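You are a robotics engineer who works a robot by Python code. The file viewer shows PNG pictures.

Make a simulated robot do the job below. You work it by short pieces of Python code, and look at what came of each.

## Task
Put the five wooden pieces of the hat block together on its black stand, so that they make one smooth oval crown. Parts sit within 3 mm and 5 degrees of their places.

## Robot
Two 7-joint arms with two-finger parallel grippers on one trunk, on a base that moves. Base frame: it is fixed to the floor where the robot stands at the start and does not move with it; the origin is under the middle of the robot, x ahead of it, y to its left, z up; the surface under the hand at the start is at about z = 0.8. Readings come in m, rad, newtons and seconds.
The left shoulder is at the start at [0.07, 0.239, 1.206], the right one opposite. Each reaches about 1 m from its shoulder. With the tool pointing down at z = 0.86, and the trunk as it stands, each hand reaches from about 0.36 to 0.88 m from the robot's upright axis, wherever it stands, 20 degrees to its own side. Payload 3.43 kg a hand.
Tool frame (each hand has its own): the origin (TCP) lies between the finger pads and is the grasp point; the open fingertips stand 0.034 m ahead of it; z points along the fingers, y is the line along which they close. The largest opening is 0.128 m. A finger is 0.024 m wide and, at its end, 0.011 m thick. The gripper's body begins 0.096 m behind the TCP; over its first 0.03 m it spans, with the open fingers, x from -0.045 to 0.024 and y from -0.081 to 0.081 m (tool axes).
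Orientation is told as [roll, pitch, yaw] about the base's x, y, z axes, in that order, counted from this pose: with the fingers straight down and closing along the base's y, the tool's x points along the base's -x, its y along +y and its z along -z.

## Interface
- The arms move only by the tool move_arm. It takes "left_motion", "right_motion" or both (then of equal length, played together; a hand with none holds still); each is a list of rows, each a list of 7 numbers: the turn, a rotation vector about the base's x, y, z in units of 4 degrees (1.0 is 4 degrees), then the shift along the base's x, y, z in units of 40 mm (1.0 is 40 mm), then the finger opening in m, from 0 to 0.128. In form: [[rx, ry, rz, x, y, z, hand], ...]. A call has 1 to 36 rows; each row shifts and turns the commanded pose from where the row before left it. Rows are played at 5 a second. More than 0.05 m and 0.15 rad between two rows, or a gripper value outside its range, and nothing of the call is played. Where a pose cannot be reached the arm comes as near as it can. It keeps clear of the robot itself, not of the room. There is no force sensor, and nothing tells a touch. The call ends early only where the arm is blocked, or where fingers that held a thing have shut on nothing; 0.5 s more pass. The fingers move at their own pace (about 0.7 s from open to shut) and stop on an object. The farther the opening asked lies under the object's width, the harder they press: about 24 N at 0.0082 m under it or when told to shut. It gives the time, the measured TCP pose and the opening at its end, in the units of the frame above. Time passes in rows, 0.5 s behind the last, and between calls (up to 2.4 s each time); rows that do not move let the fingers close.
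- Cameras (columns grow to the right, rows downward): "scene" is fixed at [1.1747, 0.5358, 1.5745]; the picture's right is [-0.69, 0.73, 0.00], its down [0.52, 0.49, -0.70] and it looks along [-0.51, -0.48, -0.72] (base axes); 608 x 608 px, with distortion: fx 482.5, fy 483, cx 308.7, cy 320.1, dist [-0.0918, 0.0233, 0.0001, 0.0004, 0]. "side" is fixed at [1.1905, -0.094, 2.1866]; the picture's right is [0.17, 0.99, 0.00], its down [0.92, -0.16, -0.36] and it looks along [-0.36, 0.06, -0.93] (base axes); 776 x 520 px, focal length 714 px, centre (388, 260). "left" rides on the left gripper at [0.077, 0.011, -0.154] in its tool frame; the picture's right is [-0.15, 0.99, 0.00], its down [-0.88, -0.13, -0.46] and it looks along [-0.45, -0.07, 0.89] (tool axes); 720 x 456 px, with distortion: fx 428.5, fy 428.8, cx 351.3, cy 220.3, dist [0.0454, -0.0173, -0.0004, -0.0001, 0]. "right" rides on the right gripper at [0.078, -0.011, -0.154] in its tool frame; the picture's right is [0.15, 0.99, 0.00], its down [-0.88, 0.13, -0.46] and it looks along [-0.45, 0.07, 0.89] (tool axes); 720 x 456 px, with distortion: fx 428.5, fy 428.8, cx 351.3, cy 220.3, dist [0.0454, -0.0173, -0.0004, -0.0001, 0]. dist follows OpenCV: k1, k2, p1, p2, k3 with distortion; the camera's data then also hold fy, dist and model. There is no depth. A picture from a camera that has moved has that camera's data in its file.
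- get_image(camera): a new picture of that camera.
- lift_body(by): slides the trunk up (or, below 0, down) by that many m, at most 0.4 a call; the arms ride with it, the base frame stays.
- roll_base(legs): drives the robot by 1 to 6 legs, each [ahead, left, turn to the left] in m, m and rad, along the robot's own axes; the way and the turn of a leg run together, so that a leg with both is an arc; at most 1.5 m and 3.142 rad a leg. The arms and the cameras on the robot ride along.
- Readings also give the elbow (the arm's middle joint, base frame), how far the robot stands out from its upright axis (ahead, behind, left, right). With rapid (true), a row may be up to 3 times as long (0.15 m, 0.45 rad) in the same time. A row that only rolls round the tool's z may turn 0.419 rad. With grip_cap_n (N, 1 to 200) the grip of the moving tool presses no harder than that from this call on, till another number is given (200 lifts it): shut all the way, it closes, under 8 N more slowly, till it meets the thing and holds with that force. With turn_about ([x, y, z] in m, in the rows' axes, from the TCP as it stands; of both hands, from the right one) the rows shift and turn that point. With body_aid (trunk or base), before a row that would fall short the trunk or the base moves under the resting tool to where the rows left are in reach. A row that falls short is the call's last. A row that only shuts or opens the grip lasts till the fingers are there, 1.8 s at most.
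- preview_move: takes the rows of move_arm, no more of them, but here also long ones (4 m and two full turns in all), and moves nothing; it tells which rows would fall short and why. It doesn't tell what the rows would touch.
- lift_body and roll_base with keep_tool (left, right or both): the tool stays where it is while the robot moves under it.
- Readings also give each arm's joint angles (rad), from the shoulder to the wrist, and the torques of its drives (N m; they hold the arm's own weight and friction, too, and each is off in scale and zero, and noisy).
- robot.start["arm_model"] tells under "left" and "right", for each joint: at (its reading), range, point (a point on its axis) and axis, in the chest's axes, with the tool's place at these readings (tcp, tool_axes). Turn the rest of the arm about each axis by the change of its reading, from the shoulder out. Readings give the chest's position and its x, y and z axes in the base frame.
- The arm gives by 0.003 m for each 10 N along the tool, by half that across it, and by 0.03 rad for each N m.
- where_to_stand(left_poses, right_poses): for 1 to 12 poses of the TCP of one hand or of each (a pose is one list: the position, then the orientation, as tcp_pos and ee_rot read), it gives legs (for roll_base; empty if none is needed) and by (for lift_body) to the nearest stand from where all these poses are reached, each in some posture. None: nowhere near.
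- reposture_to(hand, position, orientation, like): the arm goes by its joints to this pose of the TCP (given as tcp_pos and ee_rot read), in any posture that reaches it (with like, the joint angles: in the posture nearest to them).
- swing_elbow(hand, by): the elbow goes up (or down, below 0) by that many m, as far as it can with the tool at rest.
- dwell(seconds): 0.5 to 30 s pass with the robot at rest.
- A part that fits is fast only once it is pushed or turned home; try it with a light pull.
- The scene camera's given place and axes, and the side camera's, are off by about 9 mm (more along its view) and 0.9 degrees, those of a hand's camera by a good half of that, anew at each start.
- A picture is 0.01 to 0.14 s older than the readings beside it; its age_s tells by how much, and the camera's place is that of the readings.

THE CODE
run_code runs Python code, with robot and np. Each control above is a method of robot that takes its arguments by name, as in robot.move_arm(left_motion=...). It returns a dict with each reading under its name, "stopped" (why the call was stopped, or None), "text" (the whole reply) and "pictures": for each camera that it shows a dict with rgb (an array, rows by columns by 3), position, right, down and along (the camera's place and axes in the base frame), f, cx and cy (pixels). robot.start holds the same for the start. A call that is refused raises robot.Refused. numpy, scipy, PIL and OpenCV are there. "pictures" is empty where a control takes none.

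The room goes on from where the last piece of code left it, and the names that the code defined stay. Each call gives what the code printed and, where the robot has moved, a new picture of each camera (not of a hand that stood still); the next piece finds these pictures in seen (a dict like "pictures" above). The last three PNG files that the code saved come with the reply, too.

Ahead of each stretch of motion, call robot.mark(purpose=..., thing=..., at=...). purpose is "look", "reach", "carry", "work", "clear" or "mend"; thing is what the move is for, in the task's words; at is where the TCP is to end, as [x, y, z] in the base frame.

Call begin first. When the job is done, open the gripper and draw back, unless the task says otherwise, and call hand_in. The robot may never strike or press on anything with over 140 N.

Request:
begin()

```text
The code runs in /workdir/runs/start0.
clock: 0.0
left_tcp_pos: [0.5269, 0.2444, 1.0987]
left_ee_rot: [-0.002, 0.002, -0.001]
left_gripper_width: 0.1281
left_joint angles: [1.649, 0.834, -1.295, 2.016, 1.766, -1.847, 1.215]
left_joint torques: [23.95, -0.16, 9.44, -0.44, 0.07, 0.05, 0.02]
left_elbow: [0.3808, 0.5387, 1.2375]
right_tcp_pos: [0.4905, -0.1762, 1.0927]
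right_ee_rot: [0.0, 0.002, 0.001]
right_gripper_width: 0.1282
right_joint angles: [1.686, 0.717, -1.342, 2.117, -1.337, 1.782, -1.707]
right_joint torques: [20.99, -1.47, 9.72, 1.52, 0.0, 0.29, -0.01]
right_elbow: [0.4111, -0.4952, 1.2544]
trunk travel left (down, up): [-0.686, 0.254]
robot x, y, heading: [0.0006, 0.0013, -0.001]
stands out: [0.577, 0.299, 0.613, 0.572]
chest position: [0.0046, 0.0012, 1.2053]
chest axes: [[1.0, 0.0, -0.004], [0.0, 1.0, -0.0002], [0.004, 0.0002, 1.0]]
at 0 s; pictures: scene, right, left, side
```

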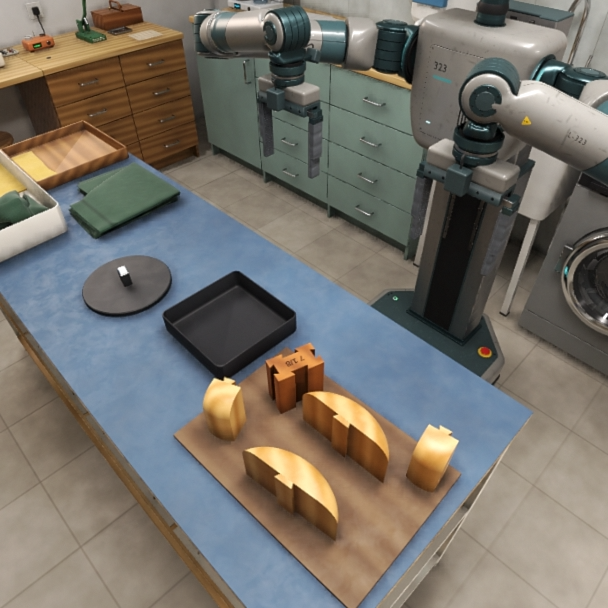

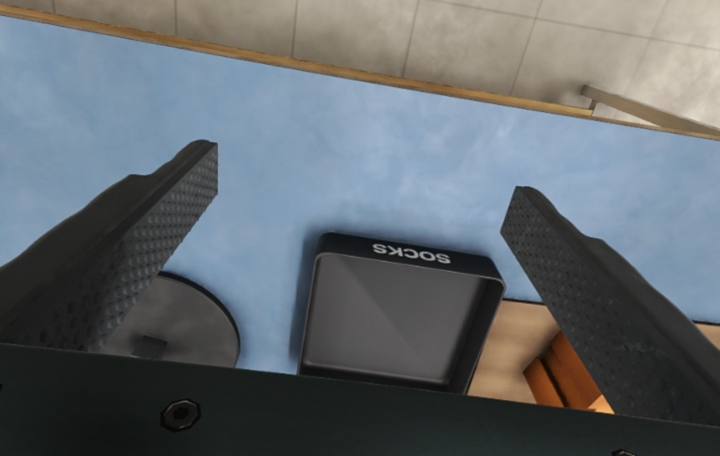

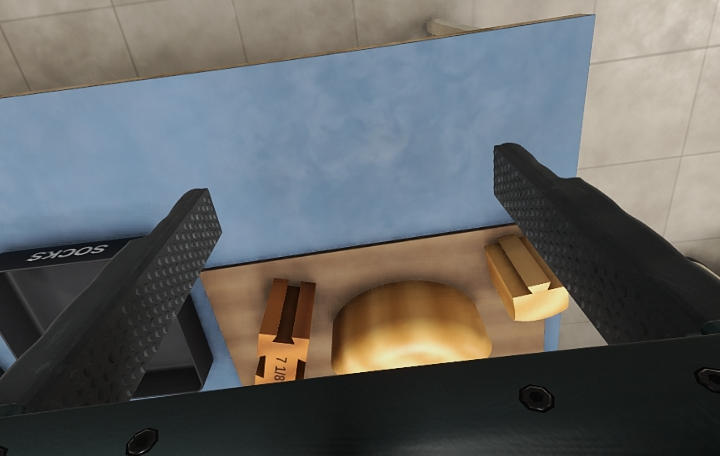

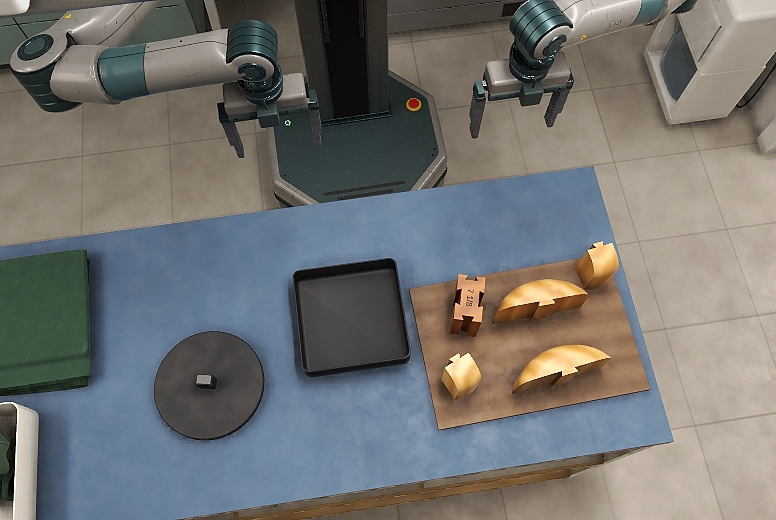

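```python
from PIL import Image
import cv2, os
S=robot.start
print(S.keys())
for k,v in S['pictures'].items():
    print(k,{a:(b if a!='rgb' else b.shape) for a,b in v.items()})
print(S['arm_model'])
def crop(p,box,sc,name):
    im=Image.fromarray(p['rgb'] if isinstance(p,dict) else p).crop(box)
    im=im.resize((int(im.width*sc),int(im.height*sc)),Image.BICUBIC)
    im.save(name)
P=S['pictures']
crop(P['side'],(400,220,670,440),4.5,'a.png')
crop(P['scene'],(170,320,480,570),4,'b.png')
crop(P['side'],(140,315,280,455),6,'c.png')
```

```text
dict_keys(['stopped', 'text', 'clock', 'left_tcp_pos', 'left_ee_rot', 'left_gripper_width', 'left_joint angles', 'left_joint torques', 'left_elbow', 'right_tcp_pos', 'right_ee_rot', 'right_gripper_width', 'right_joint angles', 'right_joint torques', 'right_elbow', 'trunk travel left (down, up)', 'robot x, y, heading', 'stands out', 'chest position', 'chest axes', 'pictures', 'arm_model'])
scene {'position': array([1.1747, 0.5358, 1.5745]), 'right': array([-0.6854,  0.7282,  0.    ]), 'down': array([ 0.5217,  0.491 , -0.6977]), 'along': array([-0.508 , -0.4782, -0.7164]), 'f': 482.5, 'cx': 308.7, 'cy': 320.1, 'fy': 483.0, 'dist': array([-0.0918,  0.0233,  0.0001,  0.0004,  0.    ]), 'model': 'radial', 'age_s': 0.119, 'rgb': (608, 608, 3)}
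right {'position': array([ 0.4142, -0.1891,  1.2455]), 'right': array([-0.1469,  0.9891, -0.    ]), 'down': array([0.8806, 0.1307, 0.4556]), 'along': array([ 0.4506,  0.0668, -0.8903]), 'f': 428.5, 'cx': 351.3, 'cy': 220.3, 'fy': 428.8, 'dist': array([ 0.0454, -0.0173, -0.0004, -0.0001,  0.    ]), 'model': 'radial', 'age_s': 0.048, 'rgb': (456, 720, 3)}
left {'position': array([0.4496, 0.257 , 1.2511]), 'right': array([ 1.451e-01,  9.894e-01, -2.000e-04]), 'down': array([ 0.8811, -0.1292,  0.4549]), 'along': array([ 0.4501, -0.0662, -0.8906]), 'f': 428.5, 'cx': 351.3, 'cy': 220.3, 'fy': 428.8, 'dist': array([ 0.0454, -0.0173, -0.0004, -0.0001,  0.    ]), 'model': 'radial', 'age_s': 0.038, 'rgb': (456, 720, 3)}
side {'position': array([ 1.1905, -0.094 ,  2.1866]), 'right': array([0.1688, 0.9857, 0.    ]), 'down': array([ 0.9176, -0.1571, -0.365 ]), 'along': array([-0.3598,  0.0616, -0.931 ]), 'f': 714.3, 'cx': 388.0, 'cy': 260.0, 'age_s': 0.083, 'rgb': (520, 776, 3)}
{'left': {'at': [1.64864, 0.83444, -1.29434, 2.01516, 1.76575, -1.84586, 1.21562], 'range': [[-1.15192, 2.96706], [-0.40143, 2.56563], [-2.56563, 2.56563], [0.03491, 2.51327], [-2.86234, 2.86234], [-2.00713, 2.00713], [-3.00197, 3.00197]], 'point': [[0.0651, 0.163, 0.0007], [0.0651, 0.2392, 0.0007], [0.1512, 0.3344, 0.0078], [0.3743, 0.5355, 0.0351], [0.4396, 0.4511, 0.0709], [0.516, 0.2447, 0.1337], [0.5163, 0.2446, 0.0787]], 'axis': [[0.0, -1.0, -0.0002], [-0.0818, -0.0002, 0.9966], [-0.6693, -0.7409, -0.0551], [0.2803, -0.1831, -0.9423], [-0.3335, 0.9019, -0.2745], [-0.9374, -0.3483, -0.0055], [-0.0062, 0.0009, 1.0]], 'slides': [False, False, False, False, False, False, False], 'tcp': [0.5174, 0.2445, -0.1023], 'tool_axes': [[-1.0, -0.0005, -0.0062], [-0.0005, 1.0, -0.0009], [0.0062, -0.0009, -1.0]]}, 'right':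 {'at': [1.68546, 0.71681, -1.34233, 2.11743, -1.33762, 1.78198, -1.70658], 'range': [[-1.15192, 2.96706], [-0.40143, 2.56563], [-2.56563, 2.56563], [0.03491, 2.51327], [-2.86234, 2.86234], [-2.00713, 2.00713], [-3.00197, 3.00197]], 'point': [[0.0651, -0.1636, 0.0006], [0.0651, -0.2397, 0.0006], [0.1613, -0.3242, 0.012], [0.4057, -0.4972, 0.0486], [0.451, -0.3988, 0.0789], [0.4809, -0.177, 0.1271], [0.4813, -0.177, 0.0721]], 'axis': [[0.0, -1.0, -0.0002], [0.1184, 0.0002, -0.993], [0.7486, -0.6571, 0.0891], [-0.2631, -0.1709, 0.9495], [0.1309, 0.9688, 0.2107], [-0.9908, 0.1353, -0.0068], [0.0069, 0.0002, -1.0]], 'slides': [False, False, False, False, False, False, False], 'tcp': [0.4826, -0.177, -0.1089], 'tool_axes': [[-1.0, 0.0001, -0.0069], [0.0, 1.0, 0.0002], [0.0069, 0.0002, -1.0]]}}
at 0 s; pictures: a.png, b.png, c.png
```

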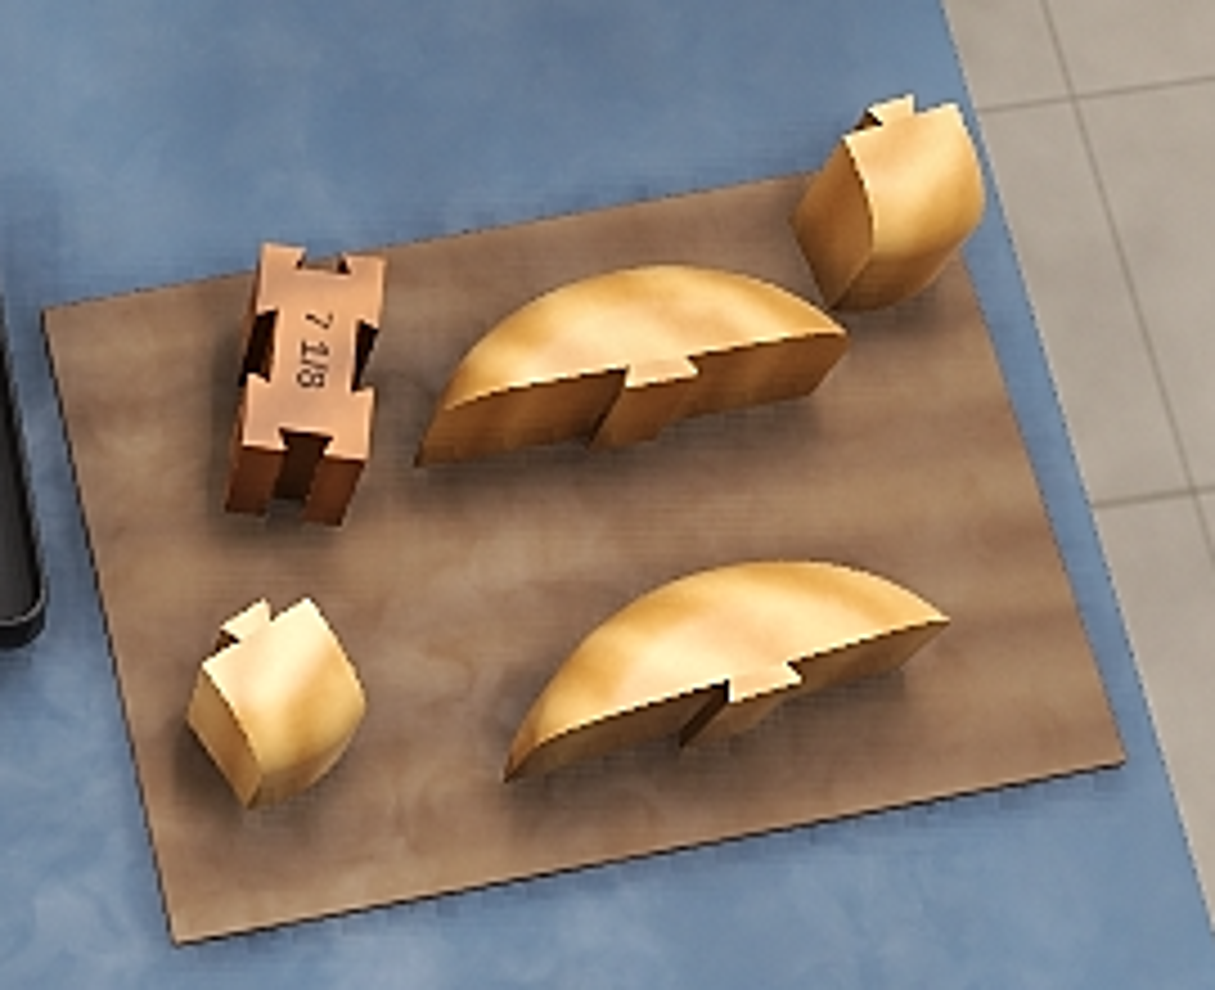

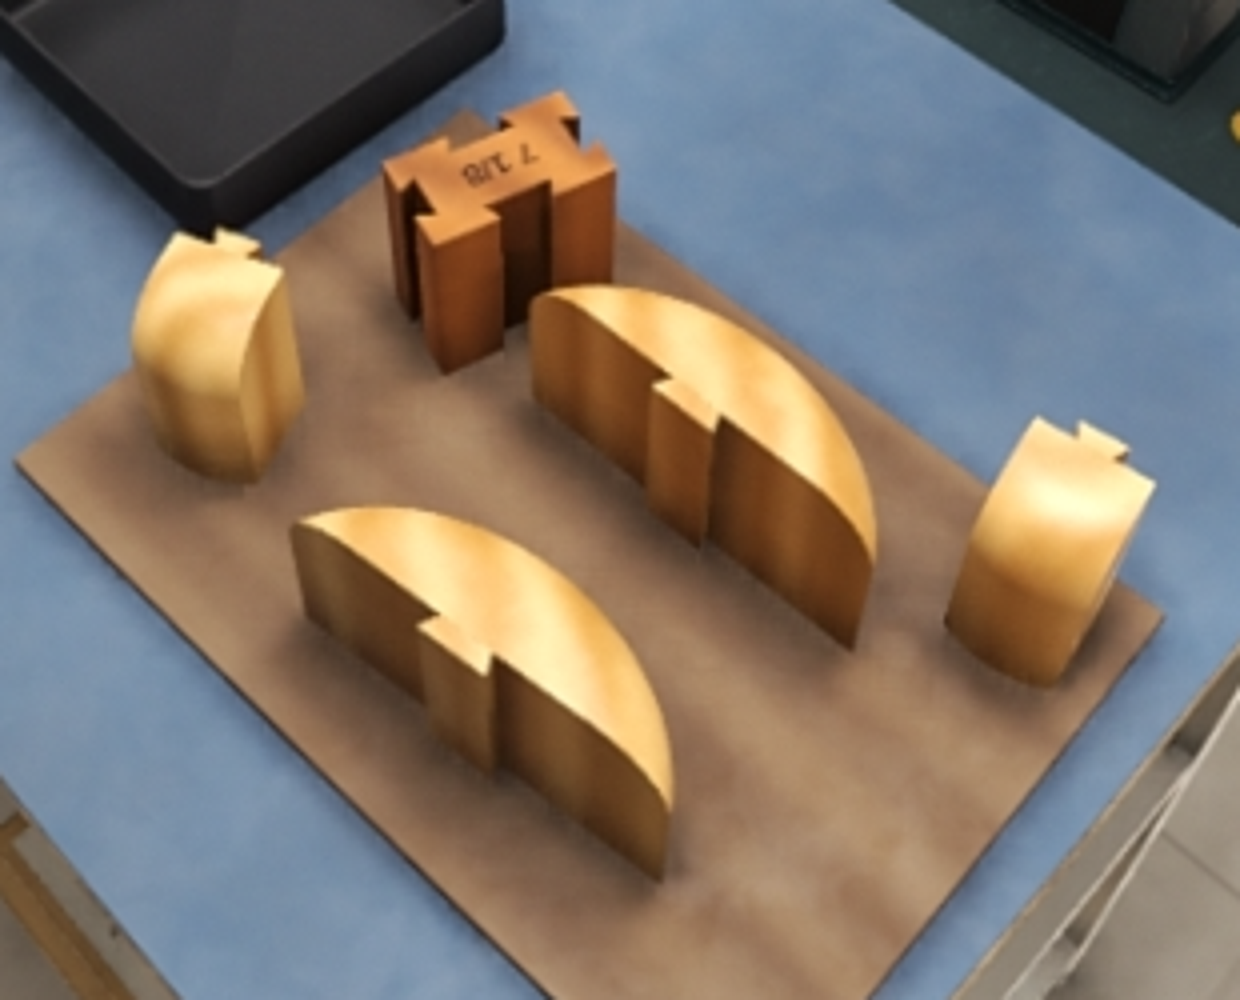

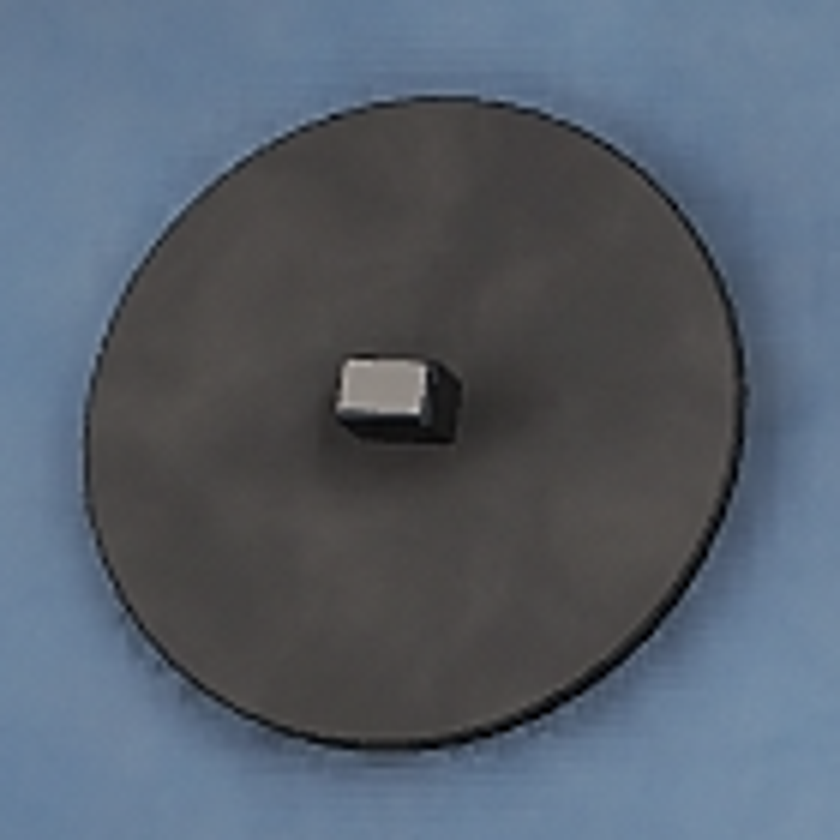

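```python
crop(P['scene'],(70,240,190,330),9,'a.png')
crop(P['left'],(230,210,590,400),3.5,'b.png')
crop(P['right'],(80,250,260,380),6,'c.png')
```

```text
at 0 s; pictures: a.png, b.png, c.png
```

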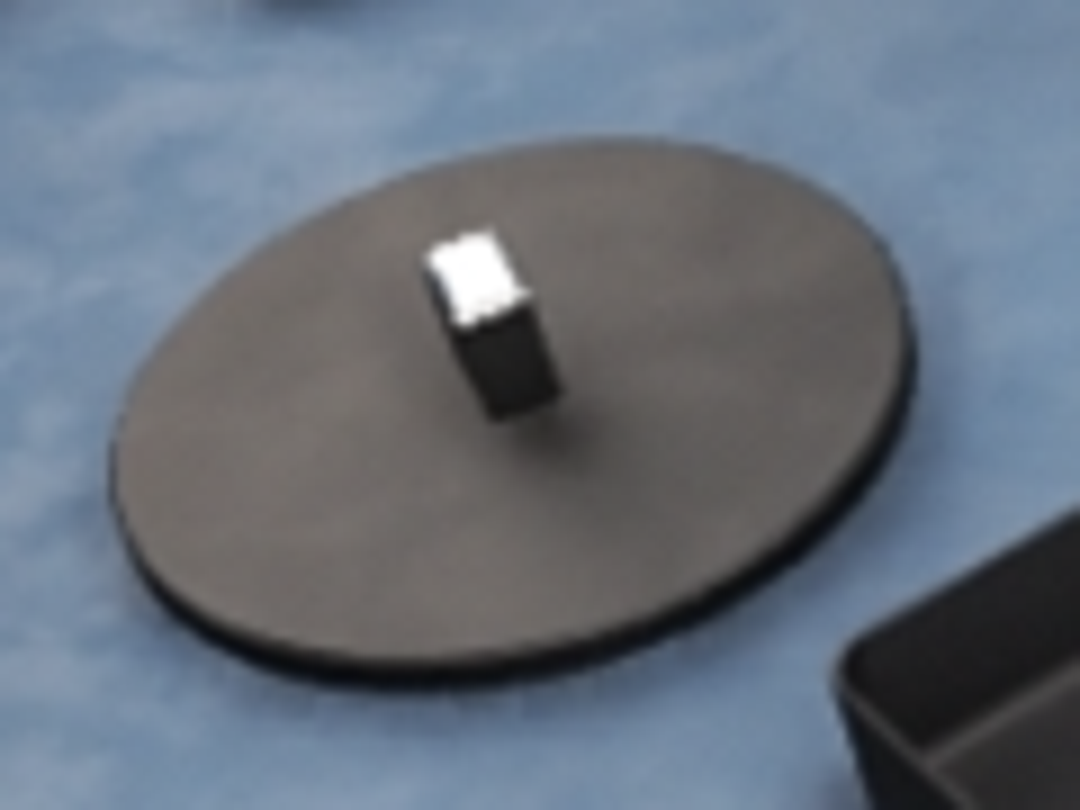

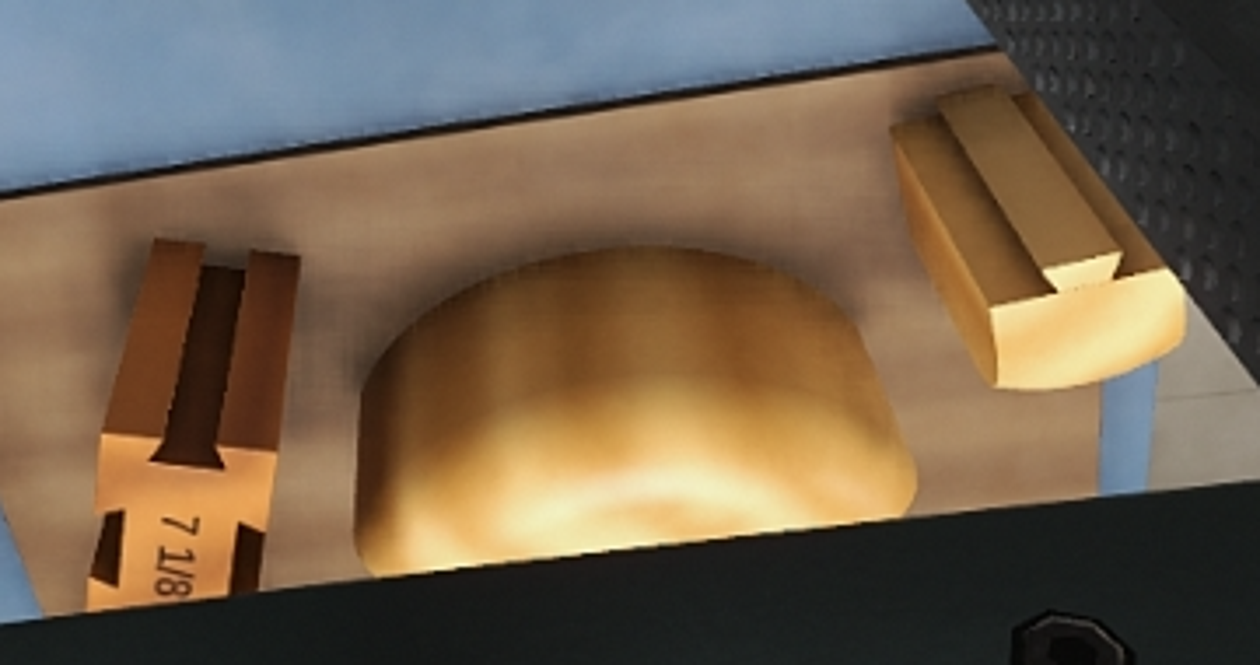

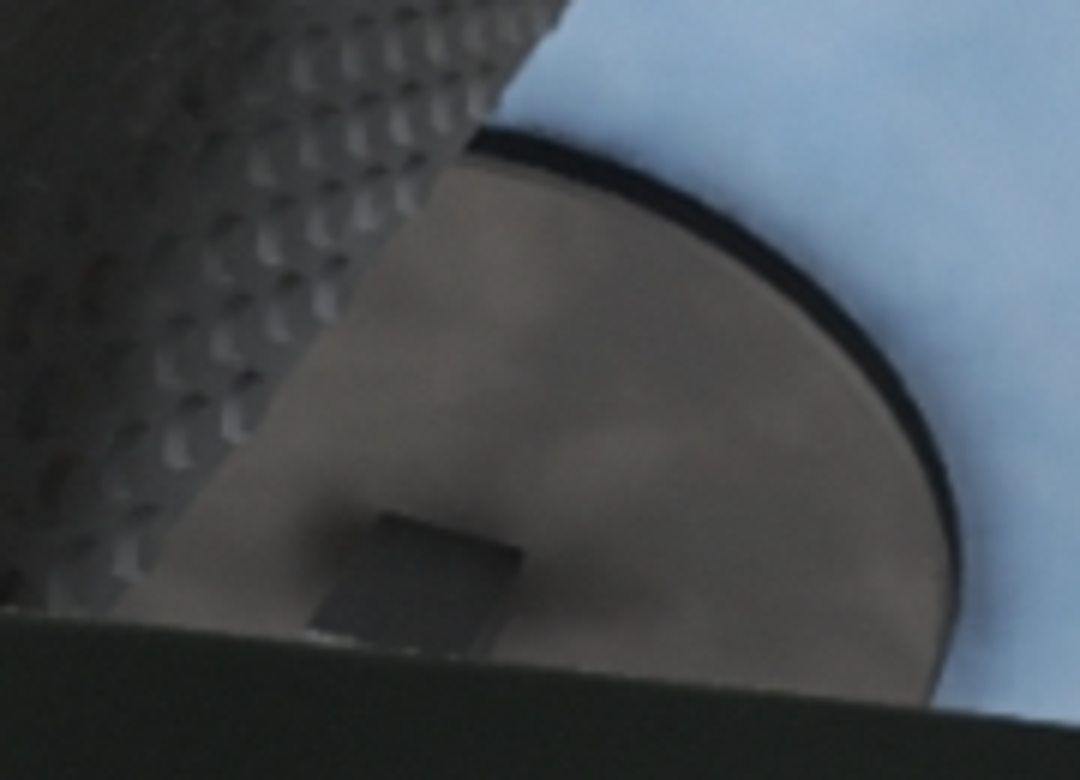

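```python
from scipy.spatial.transform import Rotation as Rot
from scipy.optimize import least_squares
from PIL import ImageDraw
def cam(p):
    R=np.array([p['right'],p['down'],p['along']],float)
    U,_,Vt=np.linalg.svd(R); R=U@Vt
    return dict(R=R,t=np.array(p['position'],float),K=np.array([[p['f'],0,p['cx']],[0,p.get('fy',p['f']),p['cy']],[0,0,1.]]),d=np.array(p.get('dist',np.zeros(5)),float))
def proj(c,X):
    X=np.atleast_2d(np.array(X,float)); q=(X-c['t'])@c['R'].T
    x=q[:,0]/q[:,2]; y=q[:,1]/q[:,2]; k1,k2,p1,p2,k3=c['d']; r=x*x+y*y
    s=1+k1*r+k2*r*r+k3*r**3
    xd=x*s+2*p1*x*y+p2*(r+2*x*x); yd=y*s+p1*(r+2*y*y)+2*p2*x*y
    return np.c_[c['K'][0,0]*xd+c['K'][0,2],c['K'][1,1]*yd+c['K'][1,2]]
def ray(c,uv):
    n=cv2.undistortPoints(np.array(uv,float).reshape(-1,1,2),c['K'],c['d']).reshape(-1,2)
    d=np.c_[n,np.ones(len(n))]@c['R']
    return d/np.linalg.norm(d,axis=1)[:,None]
def onz(c,uv,z):
    d=ray(c,uv); return c['t']+d*((z-c['t'][2])/d[:,2])[:,None]
def tri(obs):
    A=np.zeros((3,3));b=np.zeros(3)
    for c,uv in obs:
        d=ray(c,uv)[0]; M=np.eye(3)-np.outer(d,d); A+=M; b+=M@c['t']
    X=np.linalg.solve(A,b); return X,[np.round(proj(c,X)[0]-np.array(uv).ravel(),1) for c,uv in obs]
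def un(pt,o,sc): return (np.array(pt,float)+0.5)/sc-0.5+np.array(o)
C0={k:cam(v) for k,v in P.items()}
sd=lambda *p: un(p,(400,220),4.5); sn=lambda *p: un(p,(170,320),4); lf=lambda *p: un(p,(230,210),3.5)
np.set_printoptions(precision=4,suppress=True,linewidth=160)
pts={'key_t1':(sd(263,243),sn(562,91),lf(101,433)),'key_t2':(sd(386,259),sn(617,166),lf(277,452)),'key_t3':(sd(365,459),sn(436,245),None),'key_t4':(sd(241,444),sn(384,161),None),
'key_b3':(sd(343,526),sn(446,374),None),
'board1':(sd(43,311),sn(467,108),None),'board2':(sd(174,942),sn(15,459),None),
'e1a':(sd(844,138),sn(1038,417),lf(990,307)),'e1b':(sd(957,103),sn(1156,484),lf(1168,268)),
'e2a':(sd(203,664),sn(177,232),None),'e2b':(sd(309,598),sn(283,267),None),
's1a':(sd(626,387),sn(653,385),None),'s1b':(sd(698,374),sn(712,431),None),
's2a':(sd(730,701),sn(418,627),None),'s2b':(sd(802,681),sn(484,674),None),
'pegtop':(un((384,388),(140,315),6),un((477,277),(70,240),9),None)}
for k,(a,b,c) in pts.items():
    print(k,*tri([(C0['side'],a),(C0['scene'],b)]), '' if c is None else tri([(C0['side'],a),(C0['scene'],b),(C0['left'],c)]))
print('table',onz(C0['side'],[(594,166),(672,441),(0,247)],0.8))
```

```text
key_t1 [0.7366 0.122  0.8922] [array([ 0.4, -2.2]), array([-2. ,  1.3])] (array([0.7409, 0.1208, 0.9016]), [array([ 0.7, -1.8]), array([-4. , -1.2]), array([ 4.7, -3.1])])
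key_t2 [0.7534 0.1722 0.8936] [array([ 0.4, -2.1]), array([-1.9,  1.2])] (array([0.7569, 0.1707, 0.9013]), [array([ 0.5, -1.7]), array([-3.8, -0.8]), array([ 4. , -2.5])])
key_t3 [0.8393 0.1438 0.8922] [array([ 0.2, -1.7]), array([-1.5,  1. ])] 
key_t4 [0.8242 0.0938 0.8946] [array([ 0.2, -2.1]), array([-1.8,  1.2])] 
key_b3 [0.8411 0.1454 0.7936] [array([ 0.2, -1.8]), array([-1.6,  1.1])] 
board1 [0.7163 0.0324 0.7919] [array([ 0.4, -2.5]), array([-2.1,  1.4])] 
board2 [1.0099 0.0346 0.7941] [array([-0.1, -0.8]), array([-0.7,  0.5])] 
e1a [0.7288 0.3847 0.8848] [array([ 0.7, -2.3]), array([-2.5,  1.4])] (array([0.7358, 0.3822, 0.897 ]), [array([ 2.1, -1.2]), array([-4.8, -0.8]), array([ 2.6, -2.9])])
e1b [0.7216 0.4381 0.8843] [array([ 0.7, -2. ]), array([-2.2,  1.2])] (array([0.7292, 0.4338, 0.8966]), [array([ 1.5, -0.5]), array([-5.3, -1.2]), array([ 5.2, -3.1])])
e2a [0.9148 0.0587 0.8972] [array([ 0. , -1.5]), array([-1.3,  0.9])] 
e2b [0.8952 0.1071 0.8973] [array([ 0.1, -1.5]), array([-1.3,  0.9])] 
s1a [0.8266 0.2599 0.8897] [array([ 0.2, -1.6]), array([-1.5,  1. ])] 
s1b [0.826  0.2917 0.8885] [array([ 0.2, -1.5]), array([-1.4,  1. ])] 
s2a [0.9668 0.2675 0.8908] [array([-0. , -0.3]), array([-0.3,  0.2])] 
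s2b [0.9633 0.2988 0.8905] [array([-0. , -0.5]), array([-0.5,  0.4])] 
pegtop [ 0.8461 -0.39    0.8431] [array([ 0.2, -2.9]), array([-2. ,  1.2])] 
table [[ 0.5123  0.4816  0.8   ]
 [ 1.109   0.4664  0.8   ]
 [ 0.4882 -0.8004  0.8   ]]
at 0 s; pictures: none, as the robot has not moved
```

```python
R0=np.diag([-1.,1,-1])
def Rtool(rpy): return Rot.from_euler('xyz',rpy).as_matrix()@R0
V={}
def snap(name,camn,n=4):
    acc=[];rs=[]
    for i in range(n):
        r=robot.get_image(camera=camn); rs.append(r); acc.append(r['pictures'][camn]['rgb'].astype(float))
    p=dict(r['pictures'][camn]); p['img']=np.mean(acc,0); p['rgb']=np.clip(p['img']+0.5,0,255).astype(np.uint8); p['cam']=camn
    p['read']={k:v for k,v in r.items() if k!='pictures'}
    p['noise']=np.std(acc,0).mean()
    V[name]=p; return p
for k in ['left','right','side','scene']:
    p=snap(k+'0',k); print(k,p['noise'],p['position'],p['along'])
print(p['read'])
print('estop',tri([(C0['side'],(413,104)),(C0['scene'],(485,352))]))
for z in (0.2,0.25): print(onz(C0['side'],[(276,166),(312,198),(410,190),(440,152),(446,170),(274,195)],z))
print(onz(C0['right'],[(100,35),(300,70),(585,88)],0.0),onz(C0['left'],[(430,22)],0.0))
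```

```text
left 7.914588785047283 [0.4496 0.257  1.2511] [ 0.4501 -0.0662 -0.8906]
right 3.0269065543571627 [ 0.4142 -0.1891  1.2455] [ 0.4506  0.0668 -0.8903]
side 0.6011910365366058 [ 1.1905 -0.094   2.1866] [-0.3598  0.0616 -0.931 ]
scene 0.6115807300457974 [1.1747 0.5358 1.5745] [-0.508  -0.4782 -0.7164]
{'stopped': None, 'text': 'taken', 'taken': ''}
estop (array([-0.1081,  0.2162,  0.2119]), [array([ 1.6, -3.6]), array([-3.2,  1.5])])
[[ 0.0498 -0.2566  0.2   ]
 [ 0.1801 -0.1594  0.2   ]
 [ 0.2041  0.1442  0.2   ]
 [ 0.0875  0.2624  0.2   ]
 [ 0.1541  0.2684  0.2   ]
 [ 0.15   -0.2741  0.2   ]]
[[ 0.0785 -0.2525  0.25  ]
 [ 0.2055 -0.1578  0.25  ]
 [ 0.2289  0.1383  0.25  ]
 [ 0.1153  0.2534  0.25  ]
 [ 0.1802  0.2593  0.25  ]
 [ 0.1762 -0.2696  0.25  ]]
[[ 0.6003 -0.8303  0.    ]
 [ 0.6058 -0.3035  0.    ]
 [ 0.5403  0.4874  0.    ]] [[0.533  0.4538 0.    ]]
at 0 s; pictures: none, as the robot has not moved
```

```python
ims=[robot.get_image(camera='left')['pictures']['left']['rgb'].astype(float) for i in range(4)]
print([i.mean() for i in ims],[np.abs(i-ims[0]).mean() for i in ims],P['left']['rgb'].mean(),V['left0']['img'].mean())
Image.fromarray(np.vstack([ims[0],V['left0']['img']]).astype(np.uint8)).save('a.png')
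AM=S['arm_model']['left']
def fk(q):
    T=np.eye(4); pts=[]
    for i in range(7):
        a=np.array(AM['axis'][i]);p=np.array(AM['point'][i]); pts.append(T[:3,:3]@p+T[:3,3])
        R=Rot.from_rotvec(a/np.linalg.norm(a)*(q[i]-AM['at'][i])).as_matrix()
        M=np.eye(4);M[:3,:3]=R;M[:3,3]=p-R@p; T=T@M
    return T[:3,:3]@np.array(AM['tcp'])+T[:3,3],T[:3,:3]@np.array(AM['tool_axes']).T,np.array(pts)
rng=np.array(AM['range'])
def ik(pos,yaw,base,q0,cz=1.2053):
    Rb=Rot.from_euler('z',base[2],degrees=True).as_matrix()
    pl=Rb.T@(np.array(pos)-np.array([base[0],base[1],cz])); Rl=Rb.T@Rtool([0,0,np.radians(yaw)])
    def f(q):
        p,R,_=fk(q); return np.r_[(p-pl)*10,Rot.from_matrix(R@Rl.T).as_rotvec(),0.003*(q-q0)]
    s=least_squares(f,np.clip(q0,rng[:,0]+1e-3,rng[:,1]-1e-3),bounds=rng.T); return s.x,np.linalg.norm(s.fun[:6]),Rb@fk(s.x)[2][3]+[base[0],base[1],cz]
tg=[('key',(0.788,0.133,0.89),72),('keyP',(0.846,-0.39,0.90),-12),('e1',(0.75,0.413,0.88),8),('E-',(0.83,-0.46,0.89),-102),('e2',(0.925,0.09,0.88),22),('E+',(0.86,-0.32,0.89),78),('s1',(0.79,0.276,0.88),-89),('far',(0.895,-0.40,0.95),78),('s2',(0.935,0.28,0.88),96),('near',(0.8,-0.38,0.95),78)]
for base in [(0.2,-0.22,-30),(0.22,-0.2,-35),(0.24,-0.24,-20)]:
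    print(base)
    for n,p,y in tg:
        q,e,el=ik(p,y,base,np.array(AM['at'])); print(n,np.round(q,2),round(e,4),el)
```

```text
[np.float64(105.77768234243015), np.float64(96.58660453216375), np.float64(99.41720780539312), np.float64(96.36229085445095)] [np.float64(0.0), np.float64(9.191500162443145), np.float64(6.363818835282651), np.float64(9.415742771280051)] 104.35243766244315 97.4298773554256
(0.2, -0.22, -30)
key [ 1.43  1.77 -1.69  2.06  1.47 -1.33  2.08] 0.0 [0.5429 0.3505 1.2096]
keyP [ 1.38  0.57 -1.47  1.59  1.42 -1.57  1.32] 0.0 [ 0.8004 -0.055   1.1401]
e1 [ 1.58  2.06 -1.82  1.54  1.57 -1.33  0.14] 0.0 [0.4229 0.3815 1.1959]
E- [ 1.42  0.41 -1.55  1.45  1.44 -1.52 -0.22] 0.0 [ 0.7942 -0.1244  1.1475]
e2 [ 1.32  1.46 -1.54  1.64  1.53 -1.36  1.1 ] 0.0 [0.6551 0.2807 1.1876]
E+ [ 1.29  0.72 -1.37  1.68  1.37 -1.61  2.83] 0.0 [0.7928 0.0114 1.1187]
s1 [ 1.46  1.92 -1.76  1.8   1.54 -1.28 -1.15] 0.0 [0.48   0.3714 1.212 ]
far [ 1.44  0.53 -1.4   1.4   1.44 -1.66  2.75] 0.0 [ 0.8022 -0.0757  1.1616]
s2 [ 1.34  1.59 -1.62  1.29  1.65 -1.31  1.88] 0.0 [0.6093 0.3153 1.1996]
near [ 1.91  0.51 -2.13  1.77  1.81 -1.14  3.  ] 0.0001 [ 0.79   -0.0689  1.3182]
(0.22, -0.2, -35)
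key [ 1.49  1.91 -1.77  2.17  1.44 -1.34  2.13] 0.0 [0.5546 0.3634 1.2084]
keyP [ 1.37  0.65 -1.46  1.68  1.41 -1.58  1.42] 0.0 [ 0.8346 -0.0521  1.1383]
e1 [ 1.62  2.23 -1.82  1.64  1.53 -1.36  0.16] 0.0 [0.4202 0.3877 1.1864]
E- [ 1.41  0.49 -1.54  1.54  1.44 -1.52 -0.12] 0.0 [ 0.8282 -0.1224  1.1463]
e2 [ 1.35  1.6  -1.61  1.77  1.52 -1.32  1.18] 0.0 [0.6728 0.2988 1.2005]
E+ [ 1.27  0.8  -1.36  1.79  1.37 -1.61  2.93] 0.0 [0.8272 0.0165 1.119 ]
s1 [ 1.49  2.09 -1.8   1.9   1.51 -1.29 -1.12] 0.0 [0.4835 0.3819 1.2122]
far [ 1.42  0.62 -1.38  1.52  1.45 -1.66  2.85] 0.0 [ 0.8367 -0.068   1.1585]
s2 [ 1.41  1.76 -1.71  1.44  1.64 -1.28  1.95] 0.0 [0.6148 0.3365 1.209 ]
near [ 2.13  0.42 -2.49  1.85  2.   -0.86  3.  ] 0.0001 [ 0.7888 -0.115   1.3959]
(0.24, -0.24, -20)
key [ 1.36  1.6  -1.61  2.09  1.45 -1.36  2.11] 0.0 [0.548  0.3592 1.2009]
keyP [ 1.39  0.38 -1.49  1.59  1.41 -1.59  1.34] 0.0 [ 0.8066 -0.0542  1.1362]
e1 [ 1.49  1.9  -1.78  1.58  1.59 -1.29  0.17] 0.0 [0.4252 0.3901 1.2073]
E- [ 1.43  0.22 -1.57  1.44  1.44 -1.52 -0.2 ] 0.0 [ 0.7996 -0.1238  1.1463]
e2 [ 1.31  1.29 -1.49  1.68  1.48 -1.42  1.13] 0.0 [0.6582 0.2905 1.1706]
E+ [ 1.29  0.53 -1.38  1.69  1.34 -1.65  2.84] 0.0 [0.798  0.0119 1.1067]
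s1 [ 1.4   1.76 -1.69  1.84  1.53 -1.29 -1.13] 0.0 [0.4826 0.3804 1.2109]
far [ 1.44  0.34 -1.41  1.41  1.43 -1.66  2.77] 0.0 [ 0.8085 -0.0742  1.159 ]
s2 [ 1.32  1.44 -1.53  1.34  1.59 -1.36  1.92] 0.0 [0.6076 0.3282 1.1855]
near [ 1.93  0.3  -2.14  1.77  1.86 -1.08  3.  ] 0.0001 [ 0.7898 -0.078   1.3379]
at 0 s; pictures: a.png
```

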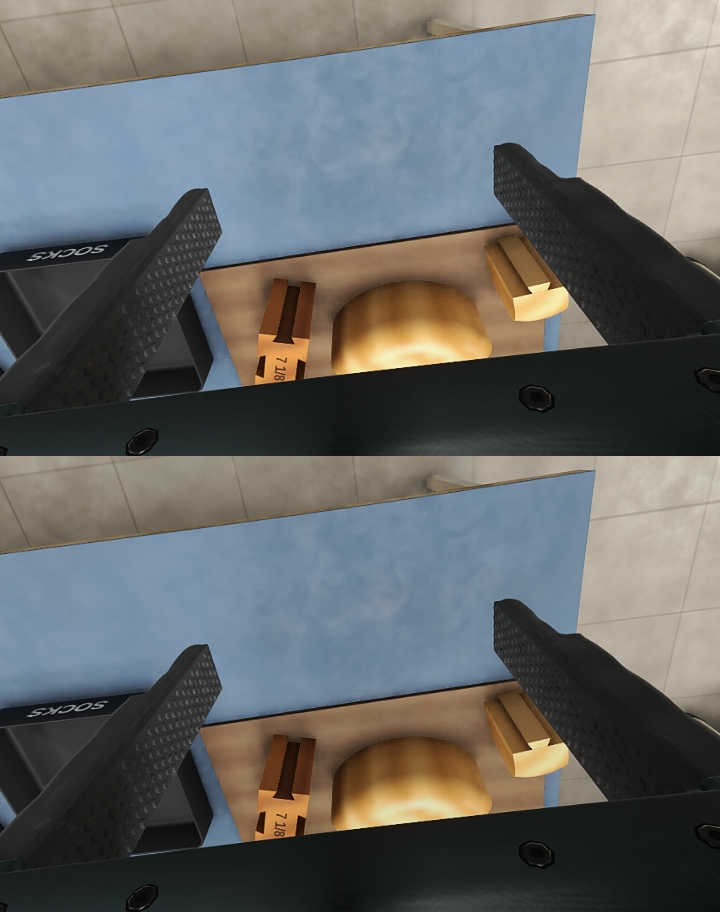

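```python
ST={'r':S}
V['left0']['tcp']=np.array(S['left_tcp_pos']);V['left0']['rpy']=np.array(S['left_ee_rot'])
def look(name,fixed=False,n=4):
    p=snap(name,'left',n); r=ST['r']; p['tcp']=np.array(r['left_tcp_pos']);p['rpy']=np.array(r['left_ee_rot']);p['w']=r['left_gripper_width']
    if fixed: snap(name+'_side','side',2); snap(name+'_scene','scene',2)
    return p
robot.mark(purpose='reach',thing='centre piece of the hat block',at=[0.76,-0.24,1.10])
r=robot.roll_base(legs=[[0.2285,-0.1736,-0.471]]); ST['r']=r; print(r['text'])
p=look('v1',True); print({k:v for k,v in p.items() if k not in('rgb','img')})
```

```text
clock: 2.4
left_tcp_pos: [0.76, -0.2446, 1.0983]
left_ee_rot: [-0.002, 0.003, -0.477]
left_gripper_width: 0.1281
left_joint angles: [1.648, 0.834, -1.295, 2.014, 1.766, -1.847, 1.215]
left_joint torques: [24.62, 0.31, 9.67, -0.24, 0.17, -0.08, 0.06]
left_elbow: [0.7628, 0.0849, 1.2369]
right_tcp_pos: [0.5363, -0.603, 1.0908]
right_ee_rot: [0.0, 0.004, -0.478]
right_gripper_width: 0.1282
right_joint angles: [1.686, 0.716, -1.342, 2.115, -1.337, 1.782, -1.707]
right_joint torques: [21.75, -1.38, 10.24, 1.81, 0.07, 0.21, 0.02]
right_elbow: [0.3169, -0.8508, 1.2527]
trunk travel left (down, up): [-0.686, 0.254]
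robot x, y, heading: [0.1771, -0.2208, -0.476]
stands out: [0.578, 0.299, 0.612, 0.573]
chest position: [0.1846, -0.2234, 1.2061]
chest axes: [[0.8882, -0.4594, -0.0048], [0.4594, 0.8882, 0.0003], [0.0041, -0.0025, 1.0]]
{'position': array([ 0.6971, -0.1987,  1.2533]), 'right': array([ 0.5841,  0.8117, -0.0022]), 'down': array([ 0.7247, -0.5202,  0.4518]), 'along': array([ 0.3656, -0.2654, -0.8921]), 'f': 428.5, 'cx': 351.3, 'cy': 220.3, 'fy': 428.8, 'dist': array([ 0.0454, -0.0173, -0.0004, -0.0001,  0.    ]), 'model': 'radial', 'age_s': 0.035, 'cam': 'left', 'read': {'stopped': None, 'text': 'taken', 'taken': ''}, 'noise': np.float64(3.7448663541892286), 'tcp': array([ 0.76  , -0.2446,  1.0983]), 'rpy': array([-0.002,  0.003, -0.477]), 'w': 0.1281}
at 2 s; pictures: scene, right, left, side
```

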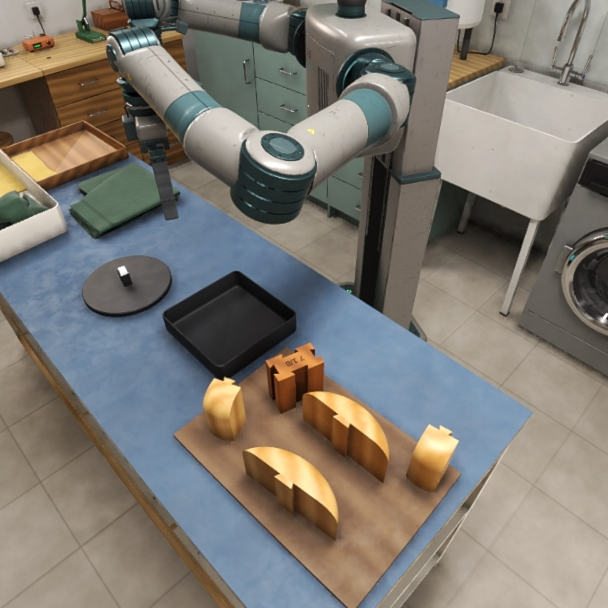

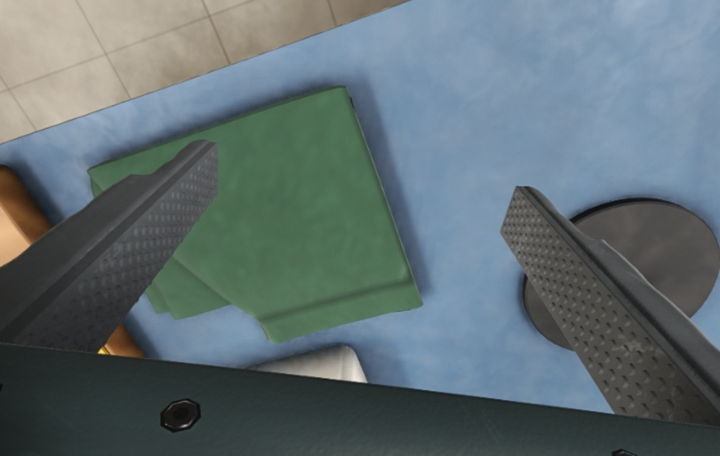

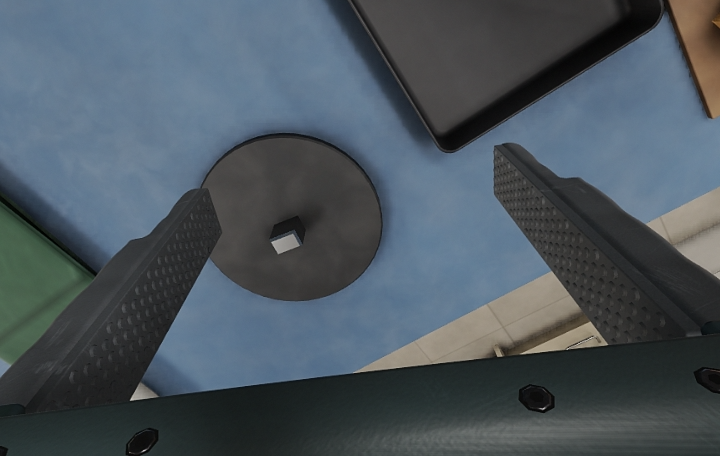

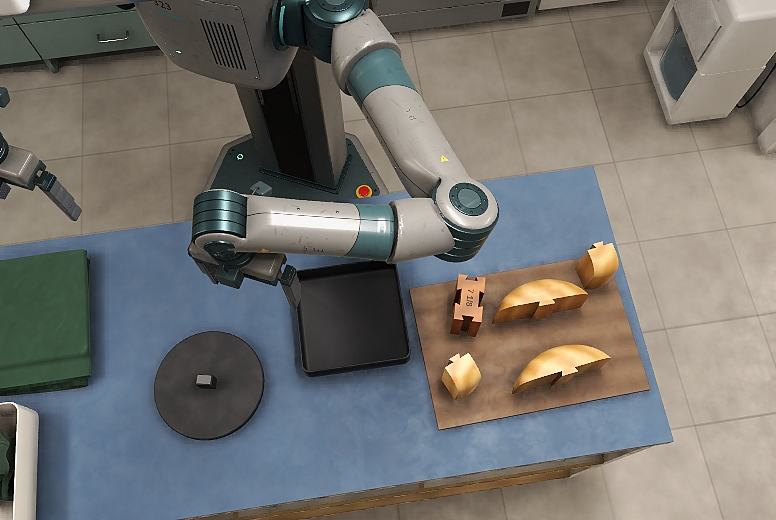

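```python
def zoom(p,box,sc,name,gam=1.0,lines=None,pts=None,grid=None):
    im=p['img'] if 'img' in p else p['rgb'].astype(float)
    x0,y0,x1,y1=box; a=im[y0:y1,x0:x1]
    a=np.clip(255*(a/255)**gam,0,255)
    a=np.clip(cv2.resize(a,None,fx=sc,fy=sc,interpolation=cv2.INTER_CUBIC),0,255).astype(np.uint8)
    I=Image.fromarray(a); D=ImageDraw.Draw(I)
    f=lambda uv:[((u-x0+0.5)*sc-0.5,(v-y0+0.5)*sc-0.5) for u,v in uv]
    for L in (lines or []): D.line(f(L),fill=(0,255,255),width=1)
    if pts is not None:
        for u,v in f(pts): D.ellipse([u-1.5,v-1.5,u+1.5,v+1.5],fill=(255,0,255))
    if name: I.save(name)
    return I
zoom(V['v1'],(255,200,325,270),12,'a.png',0.6)
for k in('left','right'): print({a:b for a,b in seen[k].items() if a in('position','right','down','along')})
for n in('left0','v1'):
    p=V[n];Rt=Rtool(p['rpy']);c=cam(p);print(Rt.T@(c['t']-p['tcp']),(c['R']@Rt).ravel())
```

```text
{'position': array([ 0.6971, -0.1987,  1.2533]), 'right': array([ 0.5841,  0.8117, -0.0022]), 'down': array([ 0.7247, -0.5202,  0.4518]), 'along': array([ 0.3656, -0.2654, -0.8921])}
{'position': array([ 0.4623, -0.5771,  1.2472]), 'right': array([0.3249, 0.9458, 0.0007]), 'down': array([ 0.8427, -0.2898,  0.4536]), 'along': array([ 0.4292, -0.1467, -0.8912])}
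[ 0.0776  0.0122 -0.1523] [-0.1441  0.9896 -0.0021 -0.8803 -0.1292 -0.4564 -0.4519 -0.064   0.8898]
[ 0.0774  0.0116 -0.1548] [-0.1462  0.9893 -0.0002 -0.8813 -0.1304 -0.4542 -0.4493 -0.0662  0.8909]
at 2 s; pictures: a.png
```

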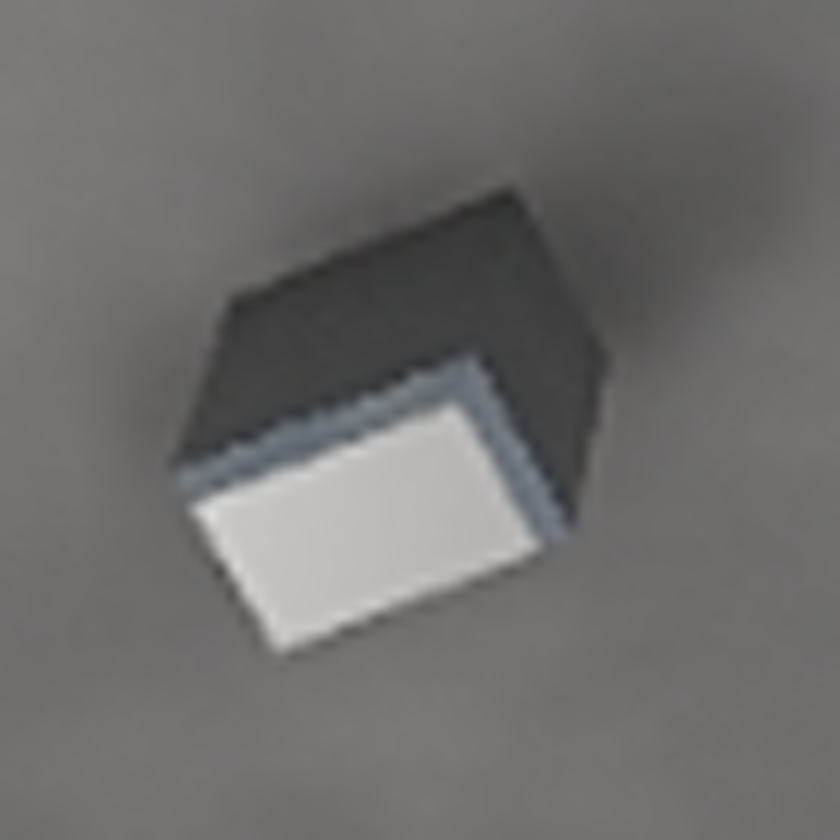

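```python
CMD={'p':np.array([0.760,-0.2446,1.0985]),'R':Rtool([0,0,-0.476]),'w':0.128}
LOG=[]
def Ry(deg): return Rtool([0,0,np.radians(deg)])
def plan(wps,v=0.042,om=0.13,blend=0.04,ease=True):
    """wps: list of (pos,R or None,width or None); rounded corners, eased ends"""
    ps=[CMD['p']];Rs=[CMD['R']];ws=[CMD['w']]
    for p,R,w in wps:
        ps.append(np.array(p,float));Rs.append(Rs[-1] if R is None else R);ws.append(ws[-1] if w is None else w)
    rv=[np.zeros(3)]
    for a,b in zip(Rs[:-1],Rs[1:]): rv.append(rv[-1]+Rot.from_matrix(b@a.T).as_rotvec())
    Q=np.c_[ps,rv,ws]
    cost=lambda d:np.maximum(np.linalg.norm(d[:,:3],axis=1)/v,np.linalg.norm(d[:,3:6],axis=1)/om)
    s=np.r_[0,np.cumsum(np.maximum(cost(np.diff(Q,axis=0)),1e-6))]
    u=np.linspace(0,s[-1],801); D=np.array([np.interp(u,s,Q[:,j]) for j in range(7)]).T
    if len(wps)>1 and blend>0:
        h=int(min(300,max(1,blend/v/(u[1]))));E=np.r_[2*D[0]-D[h:0:-1],D,2*D[-1]-D[-2:-h-2:-1]]
        D=np.array([np.convolve(E[:,j],np.ones(2*h+1)/(2*h+1),'valid') for j in range(7)]).T
    s=np.r_[0,np.cumsum(np.maximum(cost(np.diff(D,axis=0)),1e-9))];L=s[-1]
    n=1
    while True:
        k=np.arange(n); wt=np.minimum(1,np.minimum(k+1,n-k)/2.6) if ease else np.ones(n)
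        if wt.sum()>=L: break
        n+=1
    t=np.r_[0,np.cumsum(wt)]/wt.sum()*L; G=np.array([np.interp(t,s,D[:,j]) for j in range(7)]).T
    d=np.diff(G,axis=0); Rr=CMD['R']
    for x in d: Rr=Rot.from_rotvec(x[3:6]).as_matrix()@Rr
    err=Rot.from_matrix(Rs[-1]@Rr.T).as_rotvec(); Ra=CMD['R'];Rp=CMD['R'];rows=[]
    for i,x in enumerate(d):
        Ra=Rot.from_rotvec(x[3:6]).as_matrix()@Ra; Rn=Rot.from_rotvec(err*t[i+1]/L).as_matrix()@Ra
        rows.append([*(Rot.from_matrix(Rn@Rp.T).as_rotvec()/np.radians(4)),*(x[:3]/0.04),float(np.clip(G[i+1,6],0,0.128))]);Rp=Rn
    return [[float(a) for a in r_] for r_ in rows],(ps[-1],Rs[-1],ws[-1])
def rep(r):
    ST['r']=r; dp=np.array(r['left_tcp_pos'])-CMD['p']; dr=Rot.from_matrix(Rtool(r['left_ee_rot'])@CMD['R'].T).as_rotvec()
    LOG.append((CMD['p'].copy(),CMD['R'].copy(),{k:v for k,v in r.items() if k!='pictures'}))
    print('t',r['clock'],'stopped',r['stopped'],'tcp',r['left_tcp_pos'],'rot',r['left_ee_rot'],'w',r['left_gripper_width'],'\n  dp mm',np.round(dp*1e3,1),'dr mrad',np.round(dr*1e3,1),'\n  q',r['left_joint angles'],'tau',r['left_joint torques'],'chest',r['chest position'])
def go(wps,cap=None,pre=False,**k):
    rows,(p,R,w)=plan(wps,**k)
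    if pre: print(len(rows),robot.preview_move(left_motion=rows)['text']); return
    r=robot.move_arm(left_motion=rows,**({'grip_cap_n':cap} if cap else {}))
    CMD.update(p=p,R=R,w=w); rep(r); return r
def grip(w,cap=None,n=1):
    r=robot.move_arm(left_motion=[[0,0,0,0,0,0,w]]*n,**({'grip_cap_n':cap} if cap else {})); CMD['w']=w; rep(r); return r
_look=look
def look(name,fixed=False,n=4):
    p=_look(name,fixed,n);p['cp']=CMD['p'].copy();p['cR']=CMD['R'].copy();p['r']={k:v for k,v in ST['r'].items() if k!='pictures'};return p
wp=[((0.783,0.112,0.99),Ry(72),None)]
go(wp,pre=True)
robot.mark(purpose='reach',thing='centre piece of the hat block',at=[0.79,0.132,0.895])
go(wp); look('v2',True);
```

```text
16 every row is in reach
t 6.8 stopped None tcp [0.7815, 0.1136, 0.992] rot [-0.003, 0.004, 1.253] w 0.1281 
  dp mm [-1.5  1.6  2. ] dr mrad [-4.7 -1.6 -3.6] 
  q [1.475, 1.686, -1.414, 2.073, 1.611, -1.611, 2.119] tau [8.07, 2.2, 10.15, 0.77, 0.15, -0.05, 0.06] chest [0.1834, -0.2195, 1.2048]
at 7 s; pictures: scene, left, side
```

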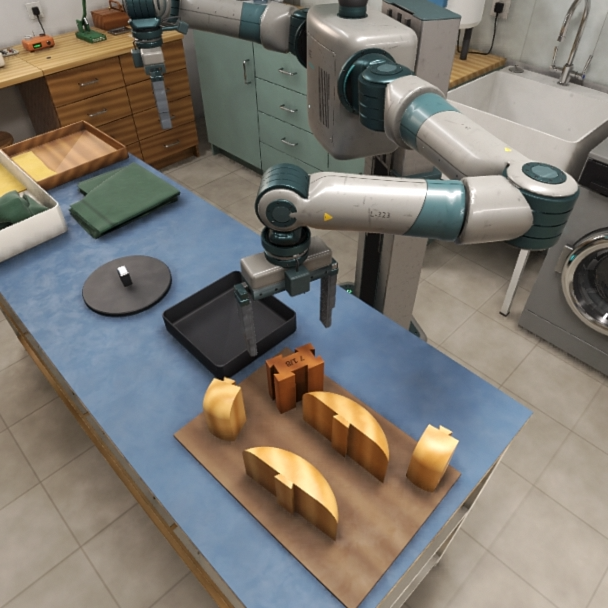

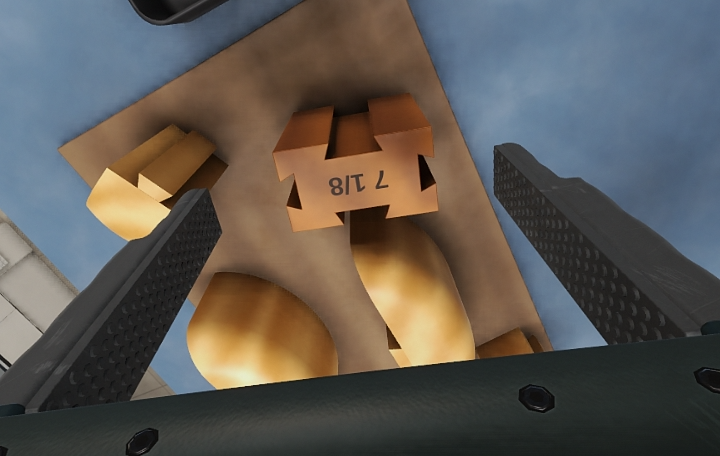

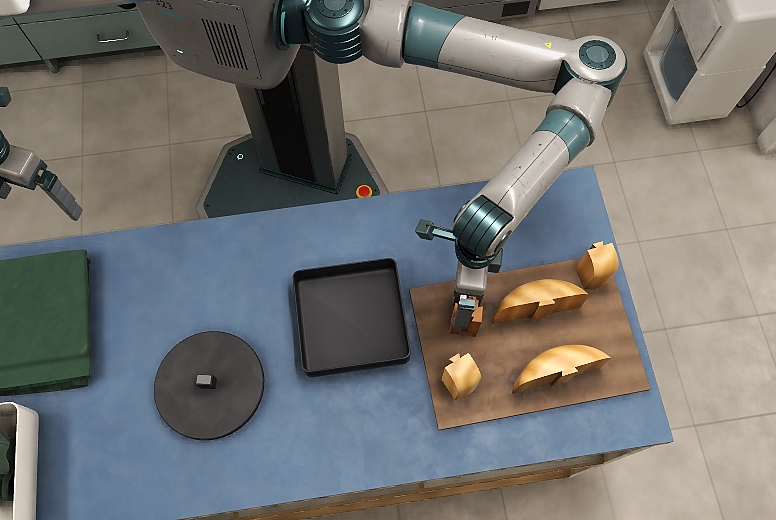

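```python
zoom(V['v2'],(260,80,460,245),6,'a.png',0.7)
zoom(V['v2'],(50,110,250,270),6,'b.png',0.8)
a=zoom(V['v1'],(100,170,240,410),4,None,0.55);b=zoom(V['v1'],(480,120,640,360),4,None,0.55)
Image.fromarray(np.hstack([a,b])).save('c.png')
```

```text
at 7 s; pictures: a.png, b.png, c.png
```

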